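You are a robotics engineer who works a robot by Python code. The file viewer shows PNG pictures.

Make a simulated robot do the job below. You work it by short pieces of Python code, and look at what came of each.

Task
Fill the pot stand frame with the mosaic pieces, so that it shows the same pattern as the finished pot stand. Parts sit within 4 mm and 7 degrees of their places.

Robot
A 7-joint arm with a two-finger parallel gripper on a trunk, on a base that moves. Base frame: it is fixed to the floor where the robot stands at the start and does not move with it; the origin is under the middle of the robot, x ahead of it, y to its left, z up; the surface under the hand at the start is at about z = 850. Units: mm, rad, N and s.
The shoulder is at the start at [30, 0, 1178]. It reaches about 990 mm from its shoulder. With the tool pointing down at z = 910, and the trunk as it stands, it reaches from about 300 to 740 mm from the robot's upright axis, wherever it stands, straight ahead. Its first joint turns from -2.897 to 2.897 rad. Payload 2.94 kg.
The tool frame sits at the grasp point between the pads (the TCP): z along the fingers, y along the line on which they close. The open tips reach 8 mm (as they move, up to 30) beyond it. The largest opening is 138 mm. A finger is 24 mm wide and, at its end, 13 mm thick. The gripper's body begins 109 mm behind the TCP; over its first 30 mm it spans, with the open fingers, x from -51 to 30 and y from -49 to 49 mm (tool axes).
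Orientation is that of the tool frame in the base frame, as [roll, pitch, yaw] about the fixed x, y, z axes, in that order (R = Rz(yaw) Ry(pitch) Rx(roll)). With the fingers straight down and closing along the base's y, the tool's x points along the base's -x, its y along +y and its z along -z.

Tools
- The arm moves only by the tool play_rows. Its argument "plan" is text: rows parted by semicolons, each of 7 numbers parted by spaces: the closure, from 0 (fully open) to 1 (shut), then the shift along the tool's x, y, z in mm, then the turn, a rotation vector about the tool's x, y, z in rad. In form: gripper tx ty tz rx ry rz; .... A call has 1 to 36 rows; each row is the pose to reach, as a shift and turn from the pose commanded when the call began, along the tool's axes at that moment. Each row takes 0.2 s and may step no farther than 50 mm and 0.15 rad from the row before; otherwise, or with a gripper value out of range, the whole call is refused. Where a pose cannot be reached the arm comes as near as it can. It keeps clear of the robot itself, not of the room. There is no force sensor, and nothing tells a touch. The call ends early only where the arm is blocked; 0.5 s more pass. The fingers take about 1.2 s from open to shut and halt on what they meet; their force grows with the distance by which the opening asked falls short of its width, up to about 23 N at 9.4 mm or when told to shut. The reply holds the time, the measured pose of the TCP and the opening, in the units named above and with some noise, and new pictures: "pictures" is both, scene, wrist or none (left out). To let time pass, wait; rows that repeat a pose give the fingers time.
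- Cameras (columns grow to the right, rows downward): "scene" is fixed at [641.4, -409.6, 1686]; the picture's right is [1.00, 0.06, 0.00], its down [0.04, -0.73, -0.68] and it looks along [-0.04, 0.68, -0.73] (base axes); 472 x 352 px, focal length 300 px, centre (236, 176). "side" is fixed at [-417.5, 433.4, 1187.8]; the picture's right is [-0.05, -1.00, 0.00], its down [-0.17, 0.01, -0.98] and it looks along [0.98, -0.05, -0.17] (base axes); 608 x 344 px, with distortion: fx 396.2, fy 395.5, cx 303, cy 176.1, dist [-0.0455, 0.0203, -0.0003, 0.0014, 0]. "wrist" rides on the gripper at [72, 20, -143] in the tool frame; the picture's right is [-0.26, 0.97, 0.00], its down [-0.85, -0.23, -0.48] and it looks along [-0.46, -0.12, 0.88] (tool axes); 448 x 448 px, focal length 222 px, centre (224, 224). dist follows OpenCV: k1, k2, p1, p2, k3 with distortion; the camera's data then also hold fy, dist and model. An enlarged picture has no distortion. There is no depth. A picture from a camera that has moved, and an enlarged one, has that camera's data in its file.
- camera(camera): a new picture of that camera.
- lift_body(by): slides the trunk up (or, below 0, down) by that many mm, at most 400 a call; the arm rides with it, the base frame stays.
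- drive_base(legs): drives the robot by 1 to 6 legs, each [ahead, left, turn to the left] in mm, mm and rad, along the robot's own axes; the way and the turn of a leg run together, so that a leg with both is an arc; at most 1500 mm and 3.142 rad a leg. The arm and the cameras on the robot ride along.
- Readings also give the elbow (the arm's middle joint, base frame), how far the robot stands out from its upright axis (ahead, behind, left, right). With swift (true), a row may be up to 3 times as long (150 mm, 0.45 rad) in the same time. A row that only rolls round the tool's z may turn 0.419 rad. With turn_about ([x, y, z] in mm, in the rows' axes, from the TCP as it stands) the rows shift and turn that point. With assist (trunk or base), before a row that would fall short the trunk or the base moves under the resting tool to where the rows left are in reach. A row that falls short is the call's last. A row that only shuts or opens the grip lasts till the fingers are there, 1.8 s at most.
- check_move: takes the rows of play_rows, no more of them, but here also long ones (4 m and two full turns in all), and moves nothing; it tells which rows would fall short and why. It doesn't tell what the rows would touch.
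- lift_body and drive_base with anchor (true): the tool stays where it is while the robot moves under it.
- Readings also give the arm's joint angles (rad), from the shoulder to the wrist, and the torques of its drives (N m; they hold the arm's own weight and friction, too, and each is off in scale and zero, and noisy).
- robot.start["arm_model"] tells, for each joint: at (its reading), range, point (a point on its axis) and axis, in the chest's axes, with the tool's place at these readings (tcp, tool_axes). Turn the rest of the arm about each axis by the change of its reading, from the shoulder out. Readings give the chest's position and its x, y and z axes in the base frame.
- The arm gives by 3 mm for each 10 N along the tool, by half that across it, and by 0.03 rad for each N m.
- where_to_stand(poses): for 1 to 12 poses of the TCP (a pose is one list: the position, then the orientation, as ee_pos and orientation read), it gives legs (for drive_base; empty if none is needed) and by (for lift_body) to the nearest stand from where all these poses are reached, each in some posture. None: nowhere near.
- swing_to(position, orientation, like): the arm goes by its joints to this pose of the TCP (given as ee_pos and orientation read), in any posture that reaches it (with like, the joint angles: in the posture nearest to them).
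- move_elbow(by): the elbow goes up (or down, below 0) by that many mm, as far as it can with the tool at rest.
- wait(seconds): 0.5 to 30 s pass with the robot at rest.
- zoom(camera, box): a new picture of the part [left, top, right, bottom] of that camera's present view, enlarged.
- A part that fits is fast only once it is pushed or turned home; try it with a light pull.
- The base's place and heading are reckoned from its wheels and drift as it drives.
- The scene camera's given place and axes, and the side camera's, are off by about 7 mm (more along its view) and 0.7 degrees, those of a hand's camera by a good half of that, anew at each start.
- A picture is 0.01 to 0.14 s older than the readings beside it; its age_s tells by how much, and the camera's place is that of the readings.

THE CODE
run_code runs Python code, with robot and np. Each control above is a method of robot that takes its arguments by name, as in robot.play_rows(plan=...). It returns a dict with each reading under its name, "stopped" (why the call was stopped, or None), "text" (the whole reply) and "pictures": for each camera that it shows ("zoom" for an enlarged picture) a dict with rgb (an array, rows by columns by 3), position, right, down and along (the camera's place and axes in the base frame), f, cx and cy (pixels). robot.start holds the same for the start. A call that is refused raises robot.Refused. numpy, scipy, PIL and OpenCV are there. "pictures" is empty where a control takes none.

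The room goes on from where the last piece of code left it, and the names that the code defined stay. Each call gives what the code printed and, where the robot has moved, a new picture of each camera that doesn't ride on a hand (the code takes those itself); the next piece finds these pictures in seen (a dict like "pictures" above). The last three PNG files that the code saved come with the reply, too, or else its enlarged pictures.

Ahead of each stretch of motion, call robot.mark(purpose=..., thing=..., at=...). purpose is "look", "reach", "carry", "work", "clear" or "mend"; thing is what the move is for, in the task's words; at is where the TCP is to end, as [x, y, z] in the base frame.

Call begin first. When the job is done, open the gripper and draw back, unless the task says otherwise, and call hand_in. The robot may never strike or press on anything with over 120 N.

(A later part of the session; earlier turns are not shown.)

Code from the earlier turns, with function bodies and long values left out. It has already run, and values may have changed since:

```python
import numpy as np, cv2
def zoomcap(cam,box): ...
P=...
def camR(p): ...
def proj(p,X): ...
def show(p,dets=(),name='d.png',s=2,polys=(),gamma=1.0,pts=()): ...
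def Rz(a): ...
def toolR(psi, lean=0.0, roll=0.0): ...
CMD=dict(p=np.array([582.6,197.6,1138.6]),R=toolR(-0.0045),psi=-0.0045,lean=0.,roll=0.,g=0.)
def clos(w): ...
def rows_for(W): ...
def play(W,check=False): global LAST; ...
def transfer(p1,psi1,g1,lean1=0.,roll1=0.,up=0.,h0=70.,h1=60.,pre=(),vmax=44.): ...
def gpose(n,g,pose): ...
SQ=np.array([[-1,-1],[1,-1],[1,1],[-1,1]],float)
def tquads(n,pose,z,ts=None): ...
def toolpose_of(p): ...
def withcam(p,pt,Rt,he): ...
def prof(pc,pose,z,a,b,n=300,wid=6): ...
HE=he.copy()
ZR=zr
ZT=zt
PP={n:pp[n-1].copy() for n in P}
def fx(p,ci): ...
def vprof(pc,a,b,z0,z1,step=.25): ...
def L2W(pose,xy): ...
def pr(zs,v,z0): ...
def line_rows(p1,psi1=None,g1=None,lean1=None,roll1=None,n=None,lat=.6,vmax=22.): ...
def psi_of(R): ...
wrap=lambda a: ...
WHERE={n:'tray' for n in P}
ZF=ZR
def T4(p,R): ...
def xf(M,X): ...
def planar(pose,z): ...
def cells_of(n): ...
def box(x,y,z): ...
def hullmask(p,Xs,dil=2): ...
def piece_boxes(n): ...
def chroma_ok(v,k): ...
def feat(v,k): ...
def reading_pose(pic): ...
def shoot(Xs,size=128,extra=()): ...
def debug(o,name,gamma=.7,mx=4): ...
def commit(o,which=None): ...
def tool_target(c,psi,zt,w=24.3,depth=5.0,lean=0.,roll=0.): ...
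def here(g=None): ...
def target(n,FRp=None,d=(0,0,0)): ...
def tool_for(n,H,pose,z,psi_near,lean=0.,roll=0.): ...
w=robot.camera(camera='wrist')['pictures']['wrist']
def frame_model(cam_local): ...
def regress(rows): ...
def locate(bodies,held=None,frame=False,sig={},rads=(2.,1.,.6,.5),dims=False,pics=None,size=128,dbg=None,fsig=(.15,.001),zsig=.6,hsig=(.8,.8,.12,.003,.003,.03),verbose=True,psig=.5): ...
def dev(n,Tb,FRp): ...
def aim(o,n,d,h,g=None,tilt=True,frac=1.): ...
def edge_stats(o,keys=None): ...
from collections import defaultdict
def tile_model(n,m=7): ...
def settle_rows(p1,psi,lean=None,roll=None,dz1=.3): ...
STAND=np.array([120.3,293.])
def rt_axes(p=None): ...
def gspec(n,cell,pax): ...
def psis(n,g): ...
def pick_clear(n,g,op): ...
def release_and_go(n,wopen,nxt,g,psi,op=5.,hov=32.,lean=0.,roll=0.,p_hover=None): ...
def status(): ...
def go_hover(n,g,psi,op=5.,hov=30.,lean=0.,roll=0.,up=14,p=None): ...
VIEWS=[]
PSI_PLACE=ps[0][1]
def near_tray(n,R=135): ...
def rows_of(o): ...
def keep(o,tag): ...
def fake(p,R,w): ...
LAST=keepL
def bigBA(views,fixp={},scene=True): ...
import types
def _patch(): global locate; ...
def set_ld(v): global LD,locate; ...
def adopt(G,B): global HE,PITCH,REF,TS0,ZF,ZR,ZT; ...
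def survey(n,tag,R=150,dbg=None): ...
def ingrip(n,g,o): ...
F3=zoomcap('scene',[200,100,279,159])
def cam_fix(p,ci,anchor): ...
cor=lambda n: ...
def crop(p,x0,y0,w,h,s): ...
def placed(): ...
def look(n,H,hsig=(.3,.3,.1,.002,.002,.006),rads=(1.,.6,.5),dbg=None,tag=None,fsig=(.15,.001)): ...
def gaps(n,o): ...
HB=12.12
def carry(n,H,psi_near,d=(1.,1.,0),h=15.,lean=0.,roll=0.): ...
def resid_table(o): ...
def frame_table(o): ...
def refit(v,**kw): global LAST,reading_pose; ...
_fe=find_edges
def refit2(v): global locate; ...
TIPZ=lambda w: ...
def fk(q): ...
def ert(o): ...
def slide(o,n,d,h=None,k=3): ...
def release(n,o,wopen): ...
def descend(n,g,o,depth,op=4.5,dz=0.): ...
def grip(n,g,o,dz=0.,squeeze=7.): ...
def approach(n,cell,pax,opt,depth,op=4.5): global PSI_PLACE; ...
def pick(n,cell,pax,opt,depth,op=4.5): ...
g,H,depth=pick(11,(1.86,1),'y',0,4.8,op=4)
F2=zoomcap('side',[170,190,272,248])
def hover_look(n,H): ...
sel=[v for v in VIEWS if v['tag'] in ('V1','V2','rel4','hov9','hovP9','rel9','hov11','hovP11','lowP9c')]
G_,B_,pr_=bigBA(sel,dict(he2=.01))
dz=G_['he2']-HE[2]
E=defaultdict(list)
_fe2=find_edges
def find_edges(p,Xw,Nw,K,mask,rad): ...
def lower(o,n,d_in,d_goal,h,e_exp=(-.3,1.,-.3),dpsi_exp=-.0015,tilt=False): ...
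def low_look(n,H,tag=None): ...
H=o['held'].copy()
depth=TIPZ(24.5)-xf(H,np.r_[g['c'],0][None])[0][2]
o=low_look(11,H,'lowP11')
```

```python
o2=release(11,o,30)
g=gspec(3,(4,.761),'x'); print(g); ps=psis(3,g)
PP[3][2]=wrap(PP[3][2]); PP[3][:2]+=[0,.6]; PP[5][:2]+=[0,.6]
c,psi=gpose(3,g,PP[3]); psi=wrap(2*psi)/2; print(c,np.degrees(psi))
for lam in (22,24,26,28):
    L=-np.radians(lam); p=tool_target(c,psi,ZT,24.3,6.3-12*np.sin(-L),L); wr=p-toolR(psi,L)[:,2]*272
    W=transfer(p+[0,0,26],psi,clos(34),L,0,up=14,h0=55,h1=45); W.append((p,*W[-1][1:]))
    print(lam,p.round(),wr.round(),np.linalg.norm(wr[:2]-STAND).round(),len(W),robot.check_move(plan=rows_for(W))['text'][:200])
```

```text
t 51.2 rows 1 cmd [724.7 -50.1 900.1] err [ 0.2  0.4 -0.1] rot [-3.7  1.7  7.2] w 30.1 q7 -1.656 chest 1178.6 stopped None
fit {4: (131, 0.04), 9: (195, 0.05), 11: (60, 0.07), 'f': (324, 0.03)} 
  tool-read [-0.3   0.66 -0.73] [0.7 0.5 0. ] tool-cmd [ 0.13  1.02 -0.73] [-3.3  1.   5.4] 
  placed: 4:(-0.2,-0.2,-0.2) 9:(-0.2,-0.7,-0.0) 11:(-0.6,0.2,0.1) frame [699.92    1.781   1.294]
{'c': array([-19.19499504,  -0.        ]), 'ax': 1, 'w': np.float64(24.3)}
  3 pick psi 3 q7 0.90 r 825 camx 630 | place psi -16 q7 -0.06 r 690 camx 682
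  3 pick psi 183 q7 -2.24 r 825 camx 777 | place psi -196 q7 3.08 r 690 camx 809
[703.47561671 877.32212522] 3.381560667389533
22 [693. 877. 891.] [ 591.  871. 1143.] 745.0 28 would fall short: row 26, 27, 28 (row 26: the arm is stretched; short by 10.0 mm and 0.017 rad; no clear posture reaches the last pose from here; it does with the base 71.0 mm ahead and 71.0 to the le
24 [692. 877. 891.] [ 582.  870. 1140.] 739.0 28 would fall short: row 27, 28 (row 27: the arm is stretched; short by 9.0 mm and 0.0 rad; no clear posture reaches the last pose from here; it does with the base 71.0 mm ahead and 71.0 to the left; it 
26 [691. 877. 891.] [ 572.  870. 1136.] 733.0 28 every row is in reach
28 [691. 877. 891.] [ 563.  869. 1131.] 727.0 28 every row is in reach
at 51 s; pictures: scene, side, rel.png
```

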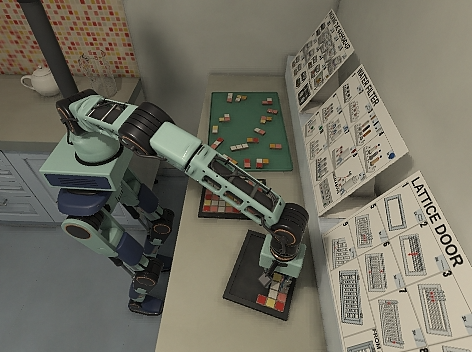

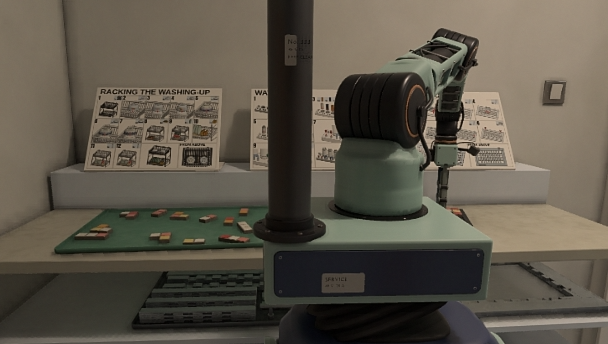

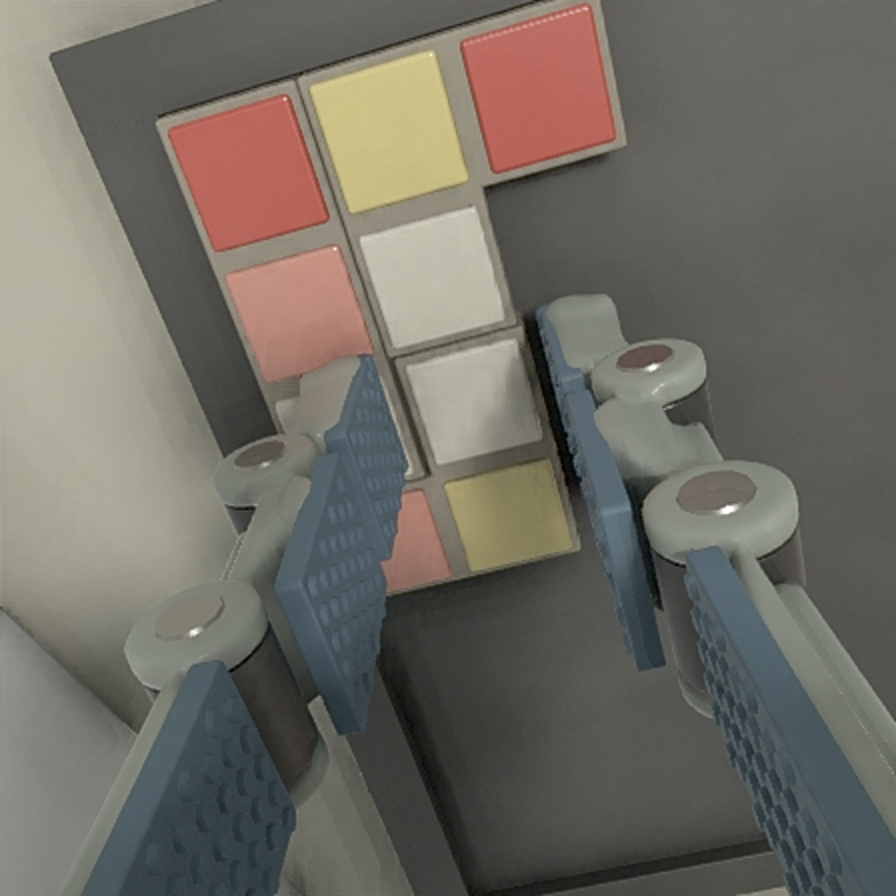

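```python
LEAN=-np.radians(27.5); PSI_PLACE=ps[0][1]
def lowdepth(T,w): return ZT-xf(T,np.array([[sx*12,sy*w/2,TIPZ(w)] for sx in (-1,1) for sy in (-1,1)]))[:,2].min()
dc=6.4-12*np.sin(-LEAN)
go_hover(3,g,psi,op=5,hov=24,lean=LEAN,p=tool_target(c,psi,ZT,24.3,dc,LEAN))
o=survey(3,'hov3',R=230,dbg='a.png'); print(ert(o),PP[3],LAST['joint angles'])
w=robot.camera(camera='wrist')['pictures']['wrist']; show(w,name='w.png',gamma=.7)
```

```text
t 57.1 rows 27 cmd [690.8 876.6 914.9] err [-3.9  0.8 -2.2] rot [-0.6  1.9  2.3] w 33.1 q7 1.005 chest 1177.2 stopped None
fit {3: (37, 0.07), 5: (46, 0.04), 7: (16, 0.03), 2: (16, 0.03)} 
  tool-read [-0.03 -0.46  0.67] [-0.5 -0.   0.4] tool-cmd [-4.08  0.85 -0.93] [-2.6  2.8  3.8] 
Traceback (most recent call last):
  File "code60", line 5, in <module>
    o=survey(3,'hov3',R=230,dbg='a.png'); print(ert(o),PP[3],LAST['joint angles'])
  File "code43", line 19, in survey
    assert o['st'].get(n,(0,9))[0]>40 and o['st'][n][1]<.2, 'piece not found where expected'
           ^^^^^^^^^^^^^^^^^^^^^^^^^^^^^^^^^^^^^^^^^^^^^^^
AssertionError: piece not found where expected
at 57 s; pictures: scene, side, a.png
```

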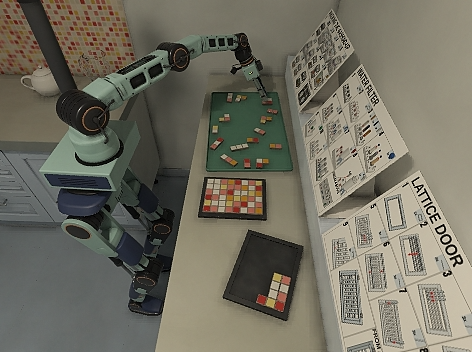

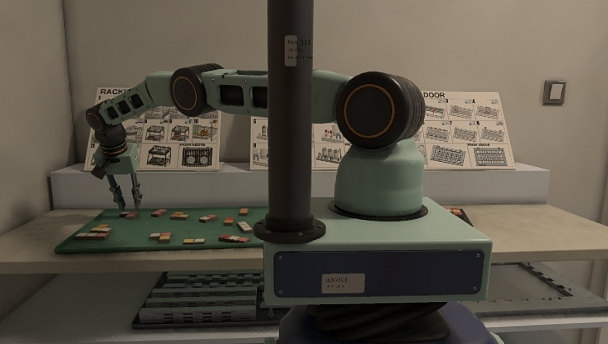

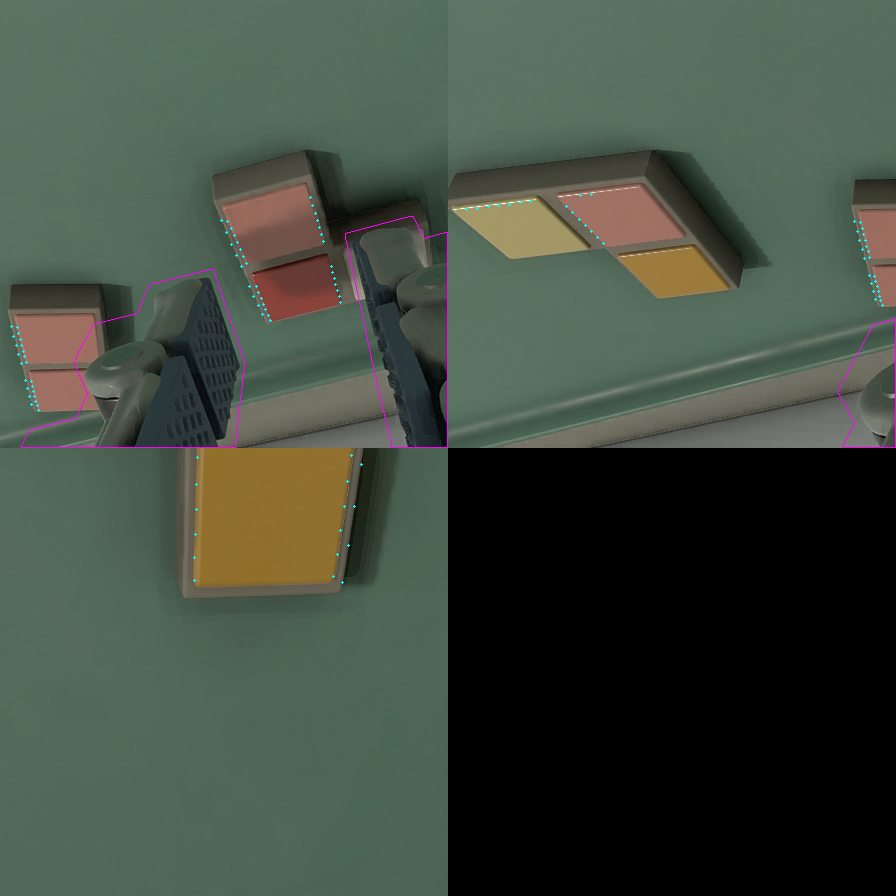

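```python
def subconst(fn,old,new):
    def sub(c): return c.replace(co_consts=tuple(sub(k) if isinstance(k,types.CodeType) else (new if isinstance(k,float) and k==old else k) for k in c.co_consts))
    return types.FunctionType(sub(fn.__code__),globals(),fn.__name__,fn.__defaults__)
_fe=subconst(_fe,1.1,1.8); VIEWS.pop()
o=survey(3,'hov3',R=230,dbg='a.png'); print(ert(o),PP[3],LAST['joint angles'],np.sqrt(np.diag(o['cov'])[:3]))
print(lowdepth(o['T'],24.3))
```

```text
fit {3: (37, 0.07), 5: (46, 0.04), 7: (15, 0.04), 2: (16, 0.03)} 
  tool-read [-0.05 -0.45  0.67] [-0.6 -0.   0.4] tool-cmd [-4.1   0.86 -0.93] [-2.6  2.8  3.8] 
Traceback (most recent call last):
  File "code61", line 5, in <module>
    o=survey(3,'hov3',R=230,dbg='a.png'); print(ert(o),PP[3],LAST['joint angles'],np.sqrt(np.diag(o['cov'])[:3]))
  File "code43", line 19, in survey
    assert o['st'].get(n,(0,9))[0]>40 and o['st'][n][1]<.2, 'piece not found where expected'
           ^^^^^^^^^^^^^^^^^^^^^^^^^^^^^^^^^^^^^^^^^^^^^^^
AssertionError: piece not found where expected
at 57 s; pictures: a.png
```

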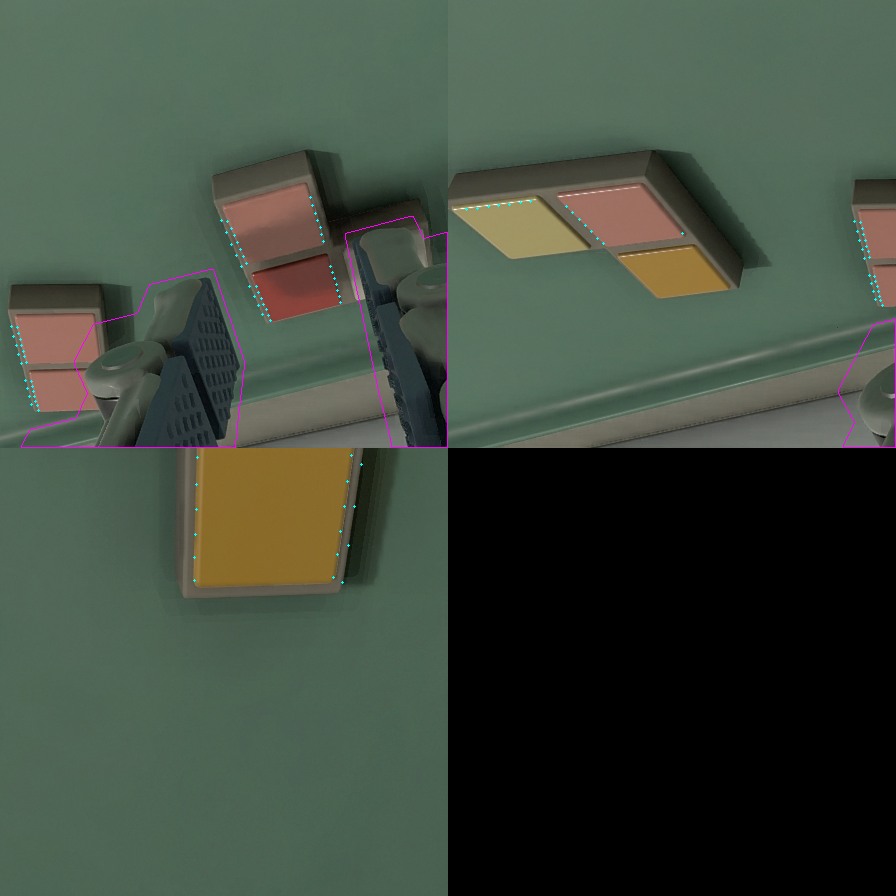

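```python
v=VIEWS.pop(); p=v['pics'][0]; pc=withcam(p,*v['read'],HE)
show(p,name='a.png',gamma=.7,polys=[proj(pc,q) for n in (3,5) for q in tquads(n,PP[n],ZT)])
w=robot.camera(camera='wrist')['pictures']['wrist']; pc=withcam(w,*v['read'],HE)
show(w,name='w.png',gamma=.7,polys=[proj(pc,q) for n in (3,5,7,2,10) for q in tquads(n,PP[n],ZT) if ((q-pc['position'])@camR(pc).T)[:,2].min()>20])
print(LAST['text']); print(toolpose_of(w)[0],w['age_s'])
```

```text
t: 57.1
ee_pos: [686.9, 877.4, 912.7]
orientation: [-3.141, 0.478, -3.08]
gripper_width: 33.1
joint angles: [-0.997, 1.398, -0.199, 0.424, -0.211, 1.037, 1.005]
joint torques: [-0.46, -24.82, -1.93, -5.75, -0.51, -0.4, 0.1]
elbow: [352.6, 591.7, 1205.5]
joints allow a turn about the tool's z of: [2.094, -4.014]
trunk travel left (down, up): [-398.0, 55.0]
robot x, y, heading: [119.3, 294.2, -0.006]
stands out: [590.0, 283.0, 632.0, 283.0]
chest position: [121.0, 293.9, 1177.2]
chest axes: [[1.0, -0.004, 0.0001], [0.004, 1.0, 0.0], [-0.0001, 0.0, 1.0]]
[686.56011859 878.36648808 913.96676107] 0.047
at 57 s; pictures: a.png, w.png
```

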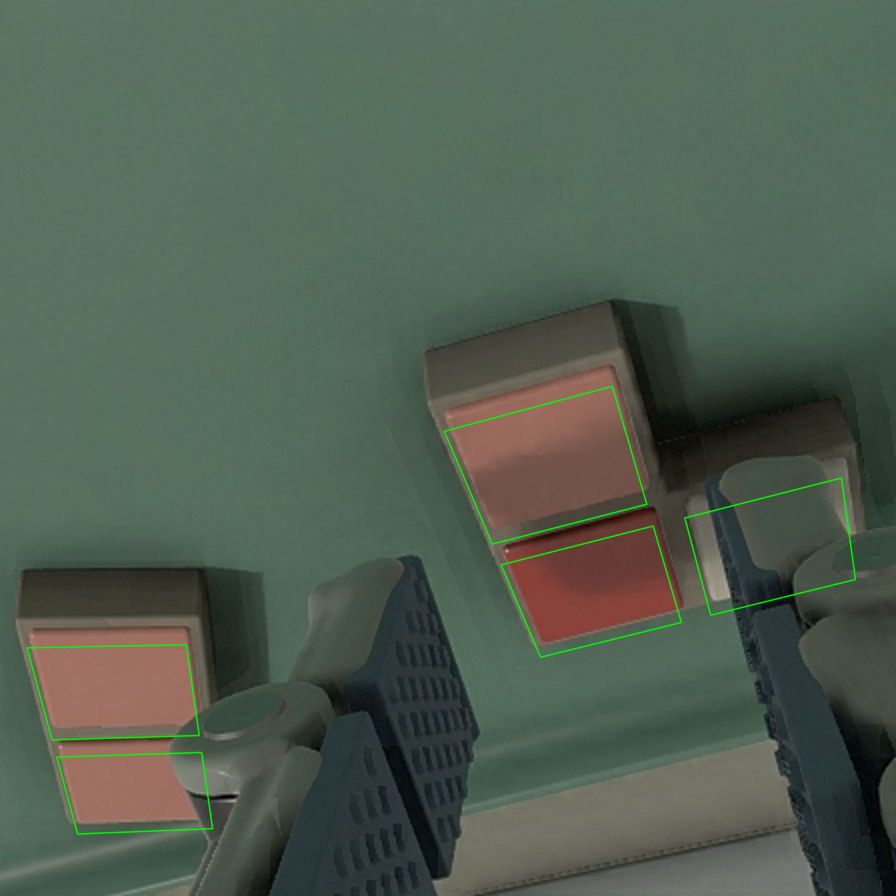

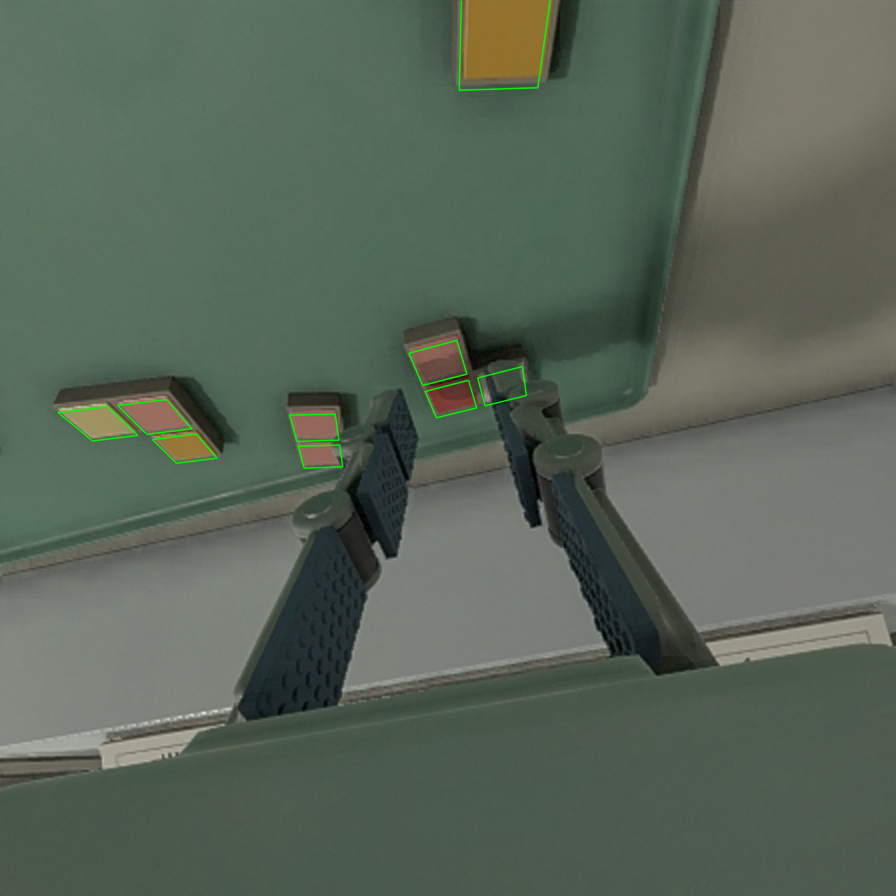

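```python
HE[2]+=3.5; ZT-=3.5; ZF-=3.5; ZR-=3.5
o=keep(locate([3,5,7,2,10],rads=(3,2,1,.6,.5),sig={m:(.5,.01) for m in P},dbg='a.png'),'hov3')
sel=[v for v in VIEWS if v['tag'] in ('V1','V2','hov9','low9','hovP9','rel9','hov11','hovP11','rel11','hov3')]
G_,B_,pr_=bigBA(sel,dict(he2=5.)); print([p for p in pr_ if p[0]=='hov3'])
```

```text
fit {3: (59, 0.11), 5: (69, 0.06), 7: (30, 0.04), 2: (25, 0.05)} 
  tool-read [ 0.32 -0.84  0.32] [-0.2  0.9  0.3] tool-cmd [-3.74  0.47 -1.28] [-2.3  3.7  3.7] 
he0=-3.1638±0.298 he1=-2.3268±0.308 he2=3.5541±1.112 he3=-0.0020±0.001 he4=0.0002±0.001 he5=0.0009±0.001 pitch=25.2494±0.023 dpr=0.0001±0.001 ts=10.5202±0.010 hb=11.9570±0.016 zt=863.3397±1.128 zf=867.2871±1.147 zr=866.6101±1.173 ld=5.2273±0.246 a=101.4395±0.175 b=76.1812±0.129 lip=13.4370±0.027 fs=0.0000±0.000 cost 394.1
   V1 [0.08 0.12 0.33] [ 0.6 -0.2  0.2]
   V2 [-0.24  0.2  -0.11] [-0.7  1.2 -0.4]
   hov9 [-0.06  0.75 -0.49] [ 0.8  0.6 -0.7]
   low9 [ 0.21 -0.59  0.54] [0.6 1.3 1. ]
   hovP9 [-0.3  -0.24  0.74] [ 1. -1.  1.]
   rel9 [ 0.5  -0.67 -0.2 ] [ 0.4 -1.8 -1.1]
   hov11 [-0.16  0.07  0.14] [-0.   0.3  0.2]
   hovP11 [-0.01  0.53 -0.03] [ 1.6 -0.1  0.1]
   rel11 [-0.21  0.41 -0.78] [ 1.3  0.9 -0.3]
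   hov3 [ 0.18 -0.64 -0.13] [-0.1  1.2  0. ]
[('hov3', 3, 59, np.float64(0.11)), ('hov3', 5, 69, np.float64(0.03)), ('hov3', 7, 30, np.float64(0.05)), ('hov3', 2, 25, np.float64(0.03))]
at 57 s; pictures: a.png
```

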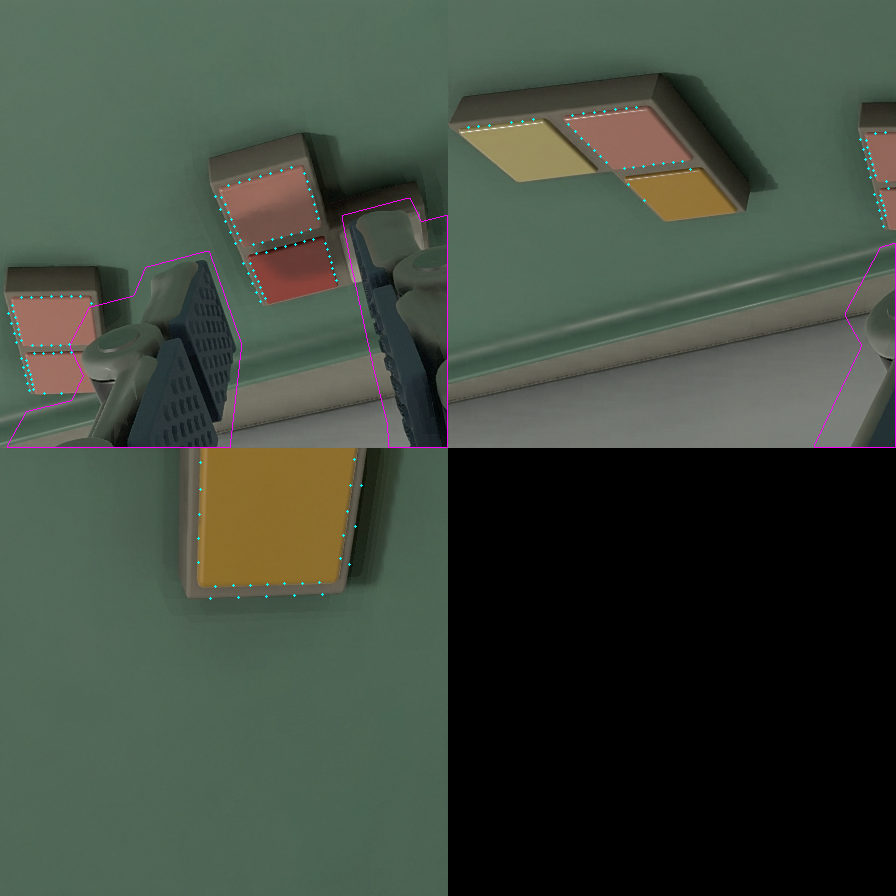

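```python
adopt(G_,B_); status()
o=survey(3,'hov3b',R=230); VIEWS.pop()
descend(3,g,o,dc,op=5)
o=survey(3,'low3',R=230,dbg='a.png'); H,c=ingrip(3,g,o); print(ert(o),'low corner depth',lowdepth(o['T'],24.3))
print(xf(np.linalg.inv(o['B'][3])@o['T'],np.array([[12,12,TIPZ(24.3)],[-12,12,TIPZ(24.3)]])).round(1))
F3=zoomcap('scene',[235,75,314,134]); show(F3,name='c.png',gamma=.7)
F2=zoomcap('side',[80,180,182,238]); show(F2,name='b.png',gamma=.7)
```

```text
placed: 4:(-0.4,-0.4,-0.2) 9:(-0.4,-0.9,-0.0) 11:(-0.7,0.0,0.3) frame [700.148   1.878   1.293]
fit {3: (59, 0.1), 5: (53, 0.05), 7: (31, 0.05), 2: (25, 0.03)} 
  tool-read [ 0.07 -0.42 -0.05] [-0.1  0.8 -0. ] tool-cmd [-3.98  0.89 -1.65] [-2.1  3.6  3.4] 
t 58.3 rows 4 cmd [690.4 876.2 891.7] err [-0.1  0.3 -1.9] rot [-2.4  1.8 -3. ] w 33.1 q7 1.014 chest 1177.2 stopped None
fit {3: (51, 0.21), 5: (21, 0.07), 7: (35, 0.04), 2: (28, 0.08)} 
  tool-read [-0.62  0.64 -0.83] [ 1.2  1.2 -0.2] tool-cmd [-1.74 -0.25 -2.22] [-1.6  4.4 -2.2] 
Traceback (most recent call last):
  File "code64", line 4, in <module>
    o=survey(3,'low3',R=230,dbg='a.png'); H,c=ingrip(3,g,o); print(ert(o),'low corner depth',lowdepth(o['T'],24.3))
  File "code43", line 19, in survey
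    assert o['st'].get(n,(0,9))[0]>40 and o['st'][n][1]<.2, 'piece not found where expected'
           ^^^^^^^^^^^^^^^^^^^^^^^^^^^^^^^^^^^^^^^^^^^^^^^
AssertionError: piece not found where expected
at 58 s; pictures: scene, side, a.png
```

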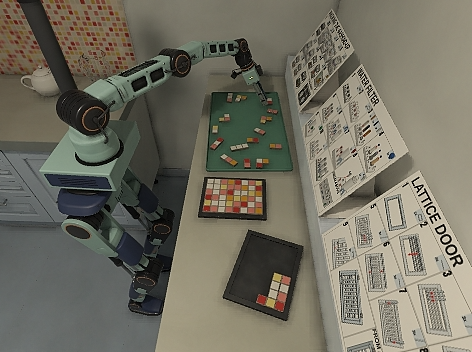

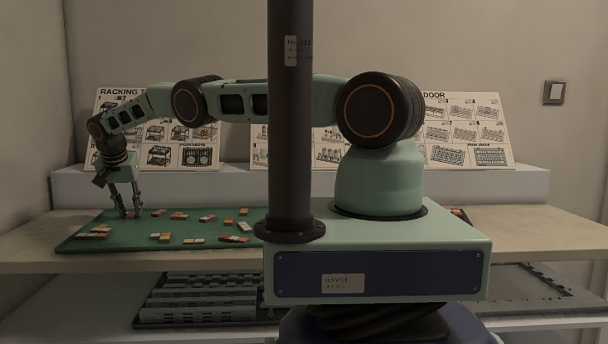

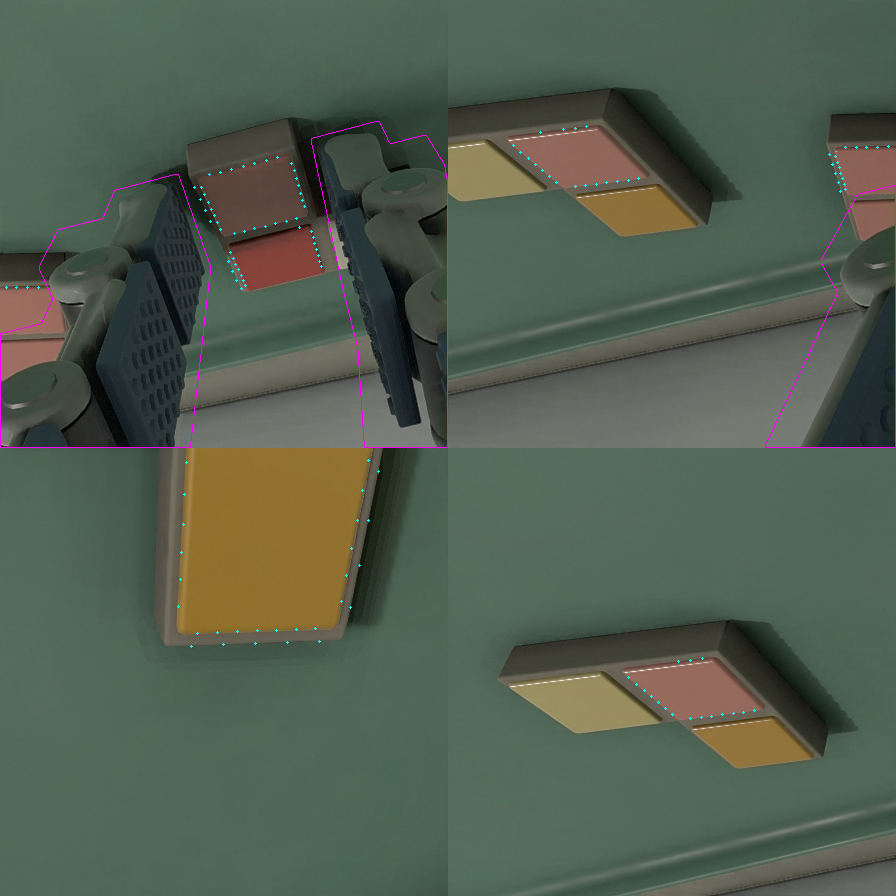

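```python
o=VIEWS.pop(); print(o['poses'][3]-PP[3]); H,c=ingrip(3,g,o); print(ert(o),'low corner depth',lowdepth(o['T'],24.3))
print(xf(np.linalg.inv(o['B'][3])@o['T'],np.array([[12,12,TIPZ(24.3)],[-12,12,TIPZ(24.3)]])).round(1))
F3=zoomcap('scene',[235,75,314,134]); show(crop(F3,110,70,190,140,1),name='c.png',gamma=.7,s=5)
F2=zoomcap('side',[80,180,182,238]); show(crop(F2,170,110,220,130,1),name='b.png',gamma=.6,s=5)
F1=zoomcap('wrist',[180,165,280,265]); pc=withcam(F1,o['T'][:3,3],o['T'][:3,:3],HE)
def cor(n,Tb=None,z=-.35): 
    Tb=planar(PP[n],ZT) if Tb is None else Tb
    return [xf(Tb,np.c_[SQ*HB+c,np.full(4,z)]) for c in cells_of(n)[0]]
show(F1,name='a.png',gamma=.6,polys=[proj(pc,q) for q in cor(3,o['B'][3])+cor(3,o['B'][3],-9.6)[1:2]])
```

```text
[ 0.27595262 -0.45636825 -0.00320909]
  grip point in tool [-1.17  0.25 30.01] depth 1.07 skew -0.1
[-1.39  1.07 -2.22] low corner depth 6.999802921664809
[[-30.4  11.7  -7. ]
 [ -9.1  11.8   4. ]]
at 58 s; pictures: c.png, b.png, a.png
```

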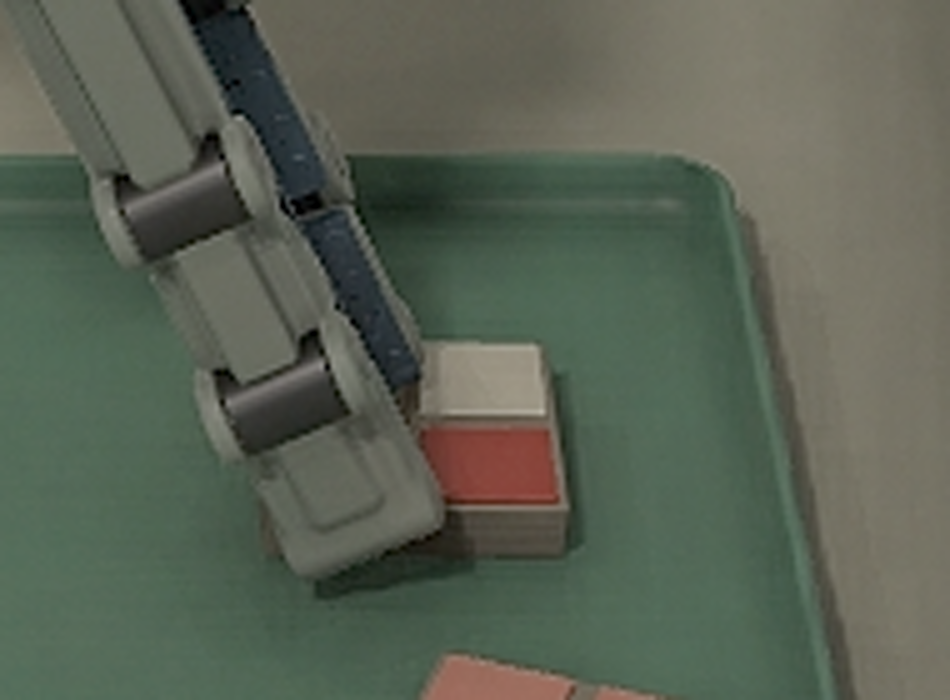

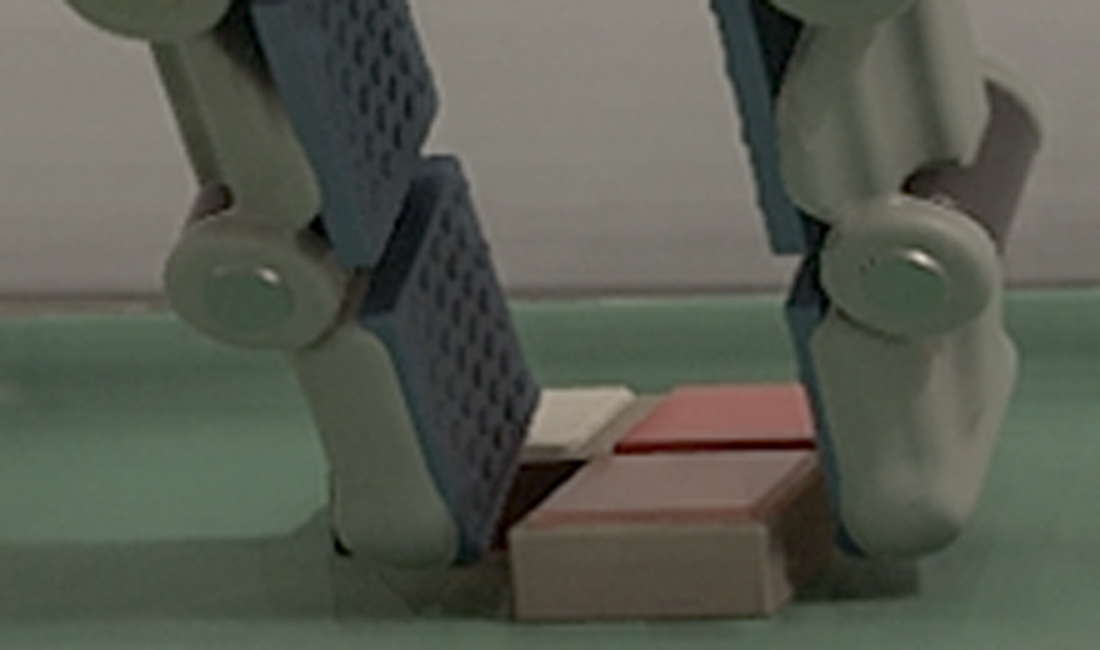

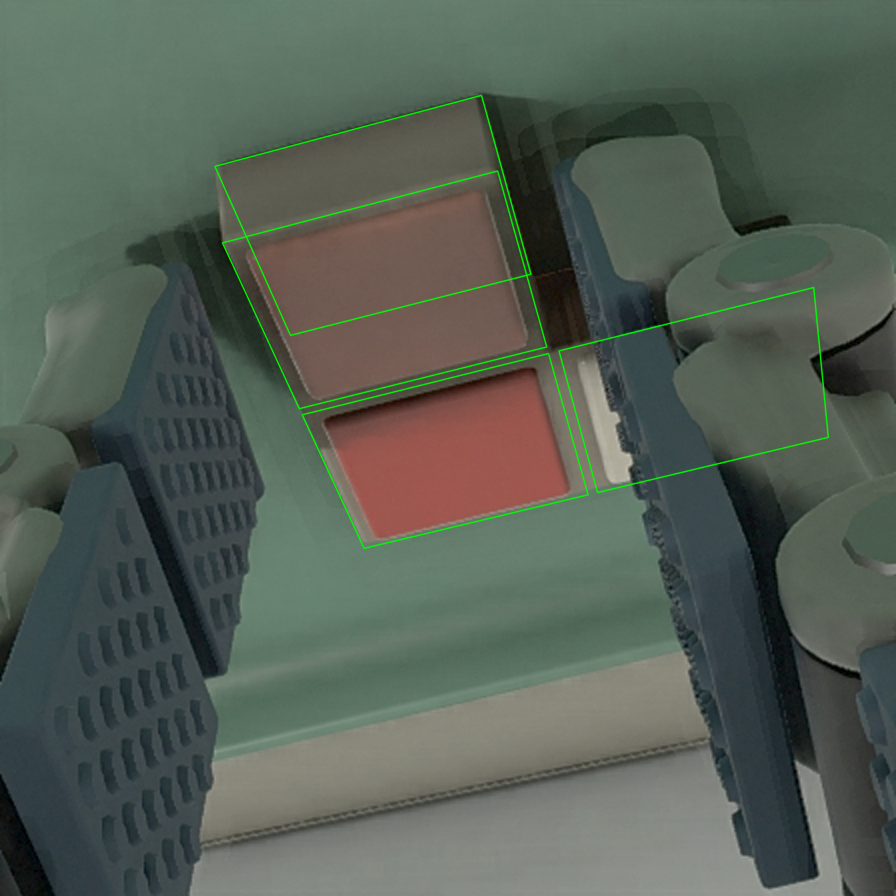

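```python
PP[3]=o['poses'][3].copy()
def grip(n,g,o,dz=0.,squeeze=7.,R=170):
    H,c=ingrip(n,g,o); W=[]
    if dz: W.append((CMD['p']+[0,0,dz],CMD['psi'],CMD['lean'],CMD['roll'],CMD['g']))
    W.append((CMD['p']+[0,0,dz],CMD['psi'],CMD['lean'],CMD['roll'],clos(g['w']-squeeze)))
    play(W)
    assert abs(LAST['gripper_width']-g['w'])<2.5,'grip width is off'
    Tn=o['T'].copy(); Tn[2,3]+=dz; Tb=o['B'][n].copy()
    ey=Tn[:3,1]; e=Tb[:3,g['ax']]; da=wrap(2*(np.arctan2(ey[1],ey[0])-np.arctan2(e[1],e[0])))/2
    cw=xf(Tb,np.r_[g['c'],0][None])[0]; cn=cw-np.r_[ey[:2],0]*c[1]; Rn=Rz(da)@Tb[:3,:3]
    PP[n]=np.r_[(cn-Rn@np.r_[g['c'],0])[:2],np.arctan2(Rn[1,0],Rn[0,0])]
    bs=near_tray(n,R)
    o2=locate(bs,sig={**{m:(.2,.004) for m in P},n:(1.,.012)},rads=(2,1.2,.8,.6,.5),dbg='grip.png'); H,c=ingrip(n,g,o2); keep(o2,'grip%d'%n); o2['rows'].pop(n,None)
    WHERE[n]='held'; return H,c,o2
H,c,og=grip(3,g,o,squeeze=8.5,R=230); print('low corner',lowdepth(og['T'],24.3))
def overlay(o,n,Tb,name,box_=[170,155,290,275],more=()):
    F1=zoomcap('wrist',box_); pc=withcam(F1,o['T'][:3,3],o['T'][:3,:3],HE)
    show(F1,name=name,gamma=.6,polys=[proj(pc,q) for q in cor(n,Tb)+list(more)]); return F1
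G3=overlay(og,3,og['B'][3],'a.png',more=cor(3,og['B'][3],-9.6)[1:2])
F2=zoomcap('side',[80,180,182,238]); show(crop(F2,170,110,220,130,1),name='b.png',gamma=.6,s=5)
```

```text
grip point in tool [-1.17  0.25 30.01] depth 1.07 skew -0.1
t 59.0 rows 1 cmd [690.4 876.2 891.7] err [-0.2  0.3 -2. ] rot [-2.5  3.8 -3. ] w 24.7 q7 1.014 chest 1177.2 stopped None
fit {3: (48, 0.16), 5: (47, 0.07), 7: (40, 0.12), 2: (28, 0.04)} 
  tool-read [-0.79  0.85 -0.74] [0.6 1.8 0.2] tool-cmd [-1.96 -0.04 -2.18] [-2.3  6.  -1.9] 
  grip point in tool [-1.17  0.22 30.03] depth 1.06 skew -0.1
low corner 6.975659042644793
at 59 s; pictures: scene, side, grip.png, a.png, b.png
```

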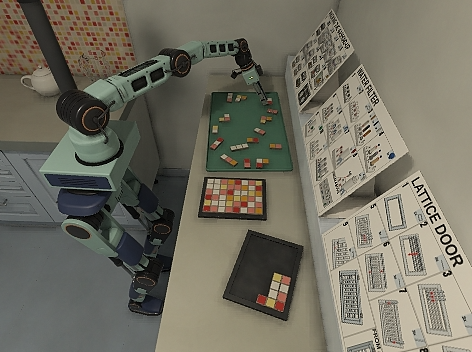

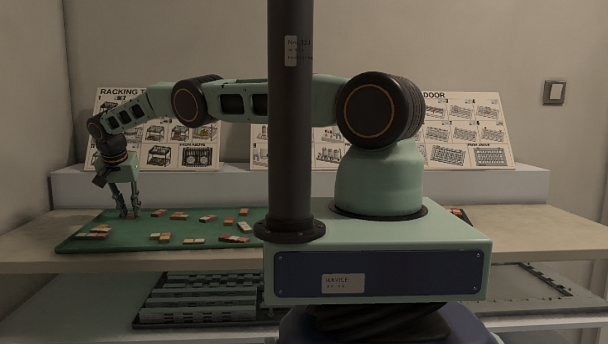

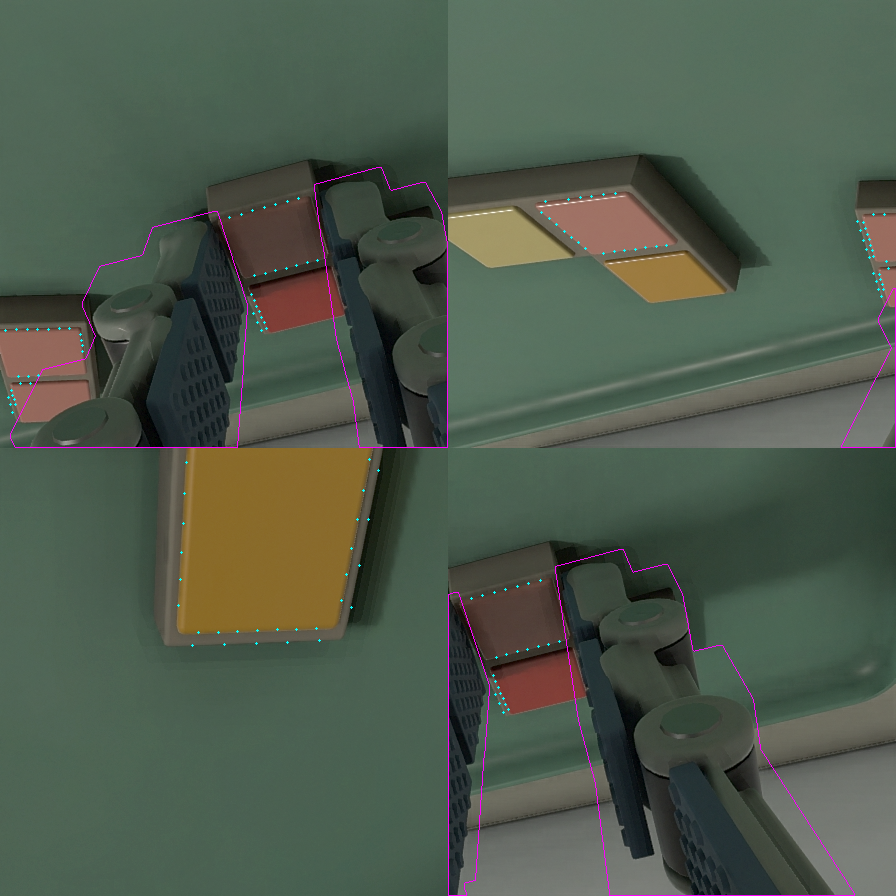

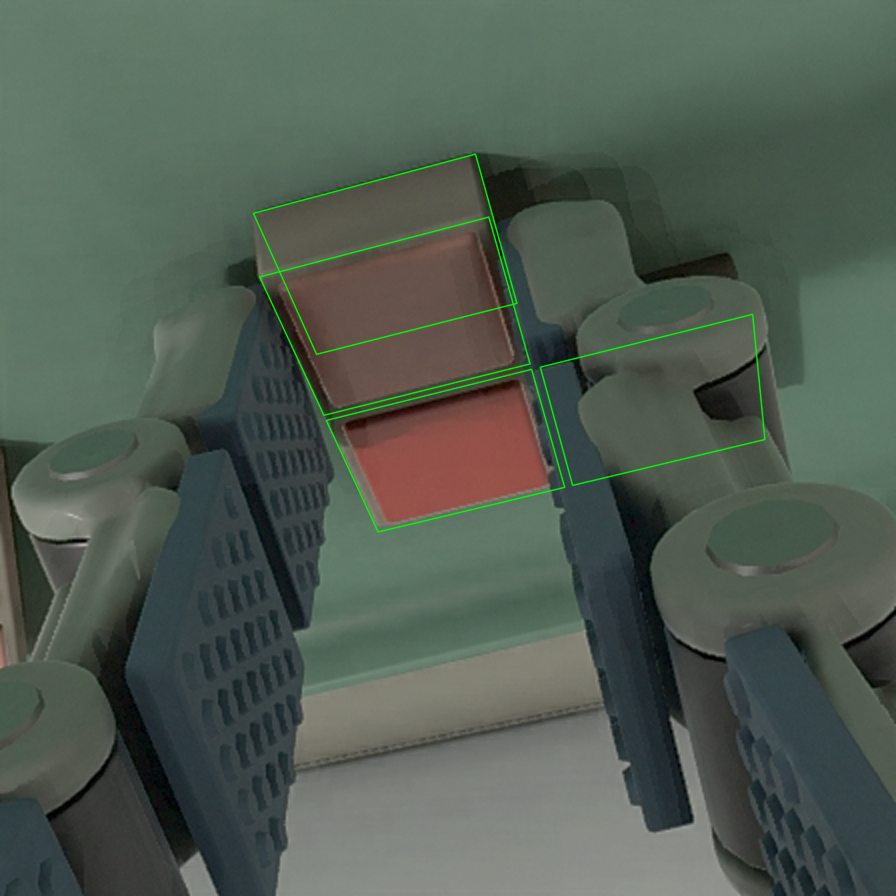

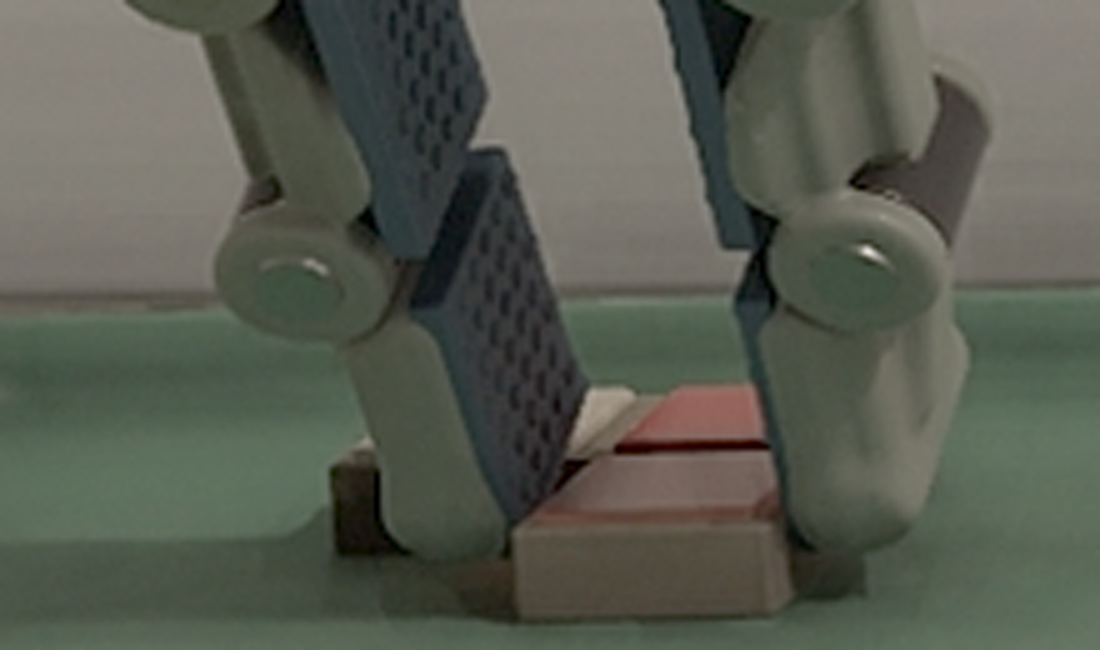

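```python
carry(3,H,PSI_PLACE,d=(1.,1.8,0),h=16,lean=LEAN)
o=hover_look(3,H)
overlay(o,3,o['B']['h'],'b.png',more=cor(3,o['B']['h'],-9.6)[1:2]);
```

```text
t 64.6 rows 26 cmd [730.    7.3 909.3] err [1.7 1.8 0.3] rot [-2.7 -4.5  0. ] w 24.7 q7 0.091 chest 1177.5 stopped None
fit {11: (88, 0.2), 'h': (124, 0.04), 'f': (236, 0.05), 4: (89, 0.19), 9: (100, 0.1)} 
  tool-read [ 0.39 -0.21  0.3 ] [ 1.6 -1.4 -0.1] tool-cmd [1.27 0.1  0.54] [-1.6 -5.3  2. ] ('held d', [-0.299, 0.059, -0.025, -0.0, 0.001, 0.002])
  placed: 4:(-1.0,-1.1,-0.6) 9:(-1.1,-1.4,-0.3) 11:(-1.3,-0.3,0.9) frame [699.901   2.328   1.294]
  HELD 3: dx 1.15 dy 0.43 turn 0.23 h [16.73 16.47 16.77]  gaps {'-x:11': 3.03, '-y:rim': 1.29}
  err r,t,z [1.1  0.63 0.54]
at 65 s; pictures: scene, side, a.png, b.png
```

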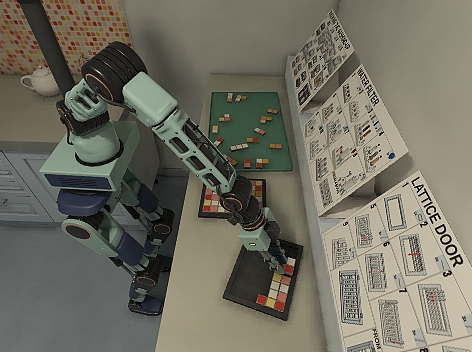

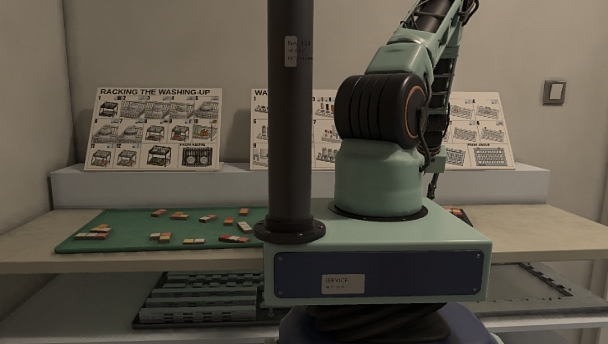

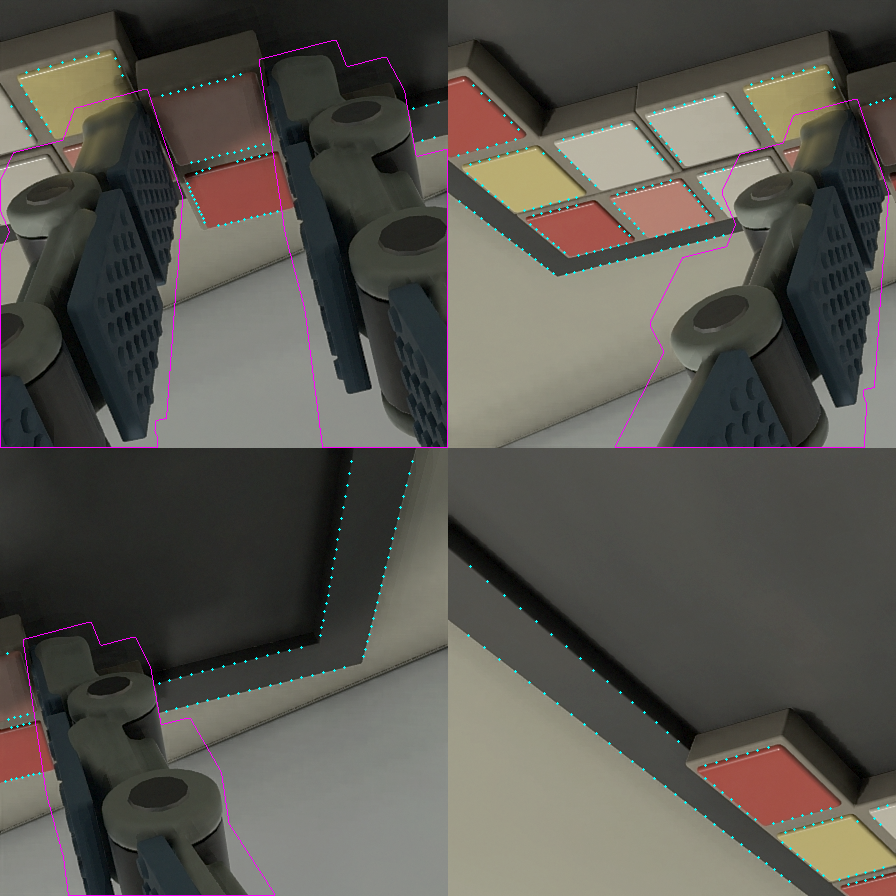

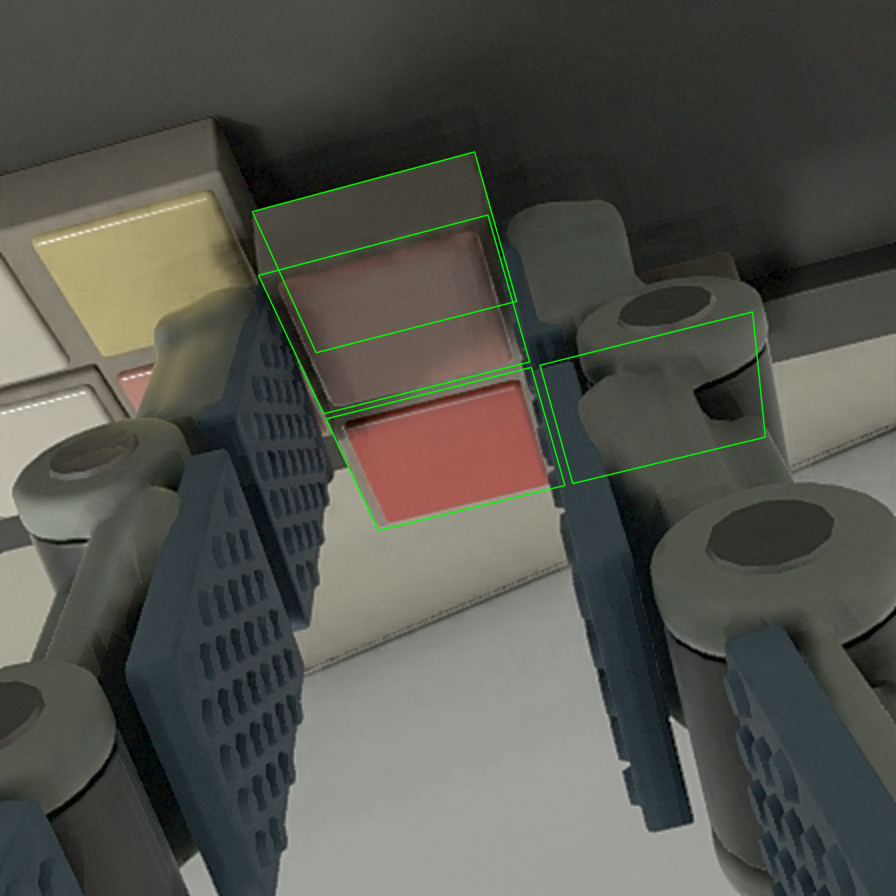

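```python
H=o['held'].copy()
lower(o,3,(1.,1.2,0),(-1.3,.3,0),6.9,e_exp=(-.1,1.,.1))
o=low_look(3,H,'lowP3')
F3=zoomcap('scene',[240,240,319,299]); show(F3,name='c.png',gamma=.6)
```

```text
t 66.3 rows 7 cmd [730.4   4.2 900.2] err [1.6 1.9 0.6] rot [-5.1  3.5  1.4] w 24.7 q7 0.089 chest 1177.5 stopped None
fit {11: (67, 0.19), 'h': (133, 0.04), 'f': (217, 0.05), 4: (69, 0.2), 9: (95, 0.11)} 
  tool-read [-1.07 -0.36 -0.26] [1.5 0.4 0.6] tool-cmd [0.72 1.52 0.3 ] [-2.5  3.3  2. ] ('held d', [-0.005, -0.008, -0.002, -0.0, 0.0, 0.0])
  placed: 4:(-1.1,-1.1,-0.7) 9:(-1.1,-1.5,-0.4) 11:(-1.3,-0.5,1.2) frame [699.964   2.378   1.293]
  HELD 3: dx -0.70 dy 0.39 turn 0.23 h [7.09 7.04 7.04]  gaps {'-x:11': 1.1, '-y:rim': 1.24}
  err r,t,z [0.   1.68 0.3 ] torques [-0.13, -18.68, 1.36, -5.22, 0.14, -0.82, 0.08]
at 66 s; pictures: scene, side, b.png, c.png
```

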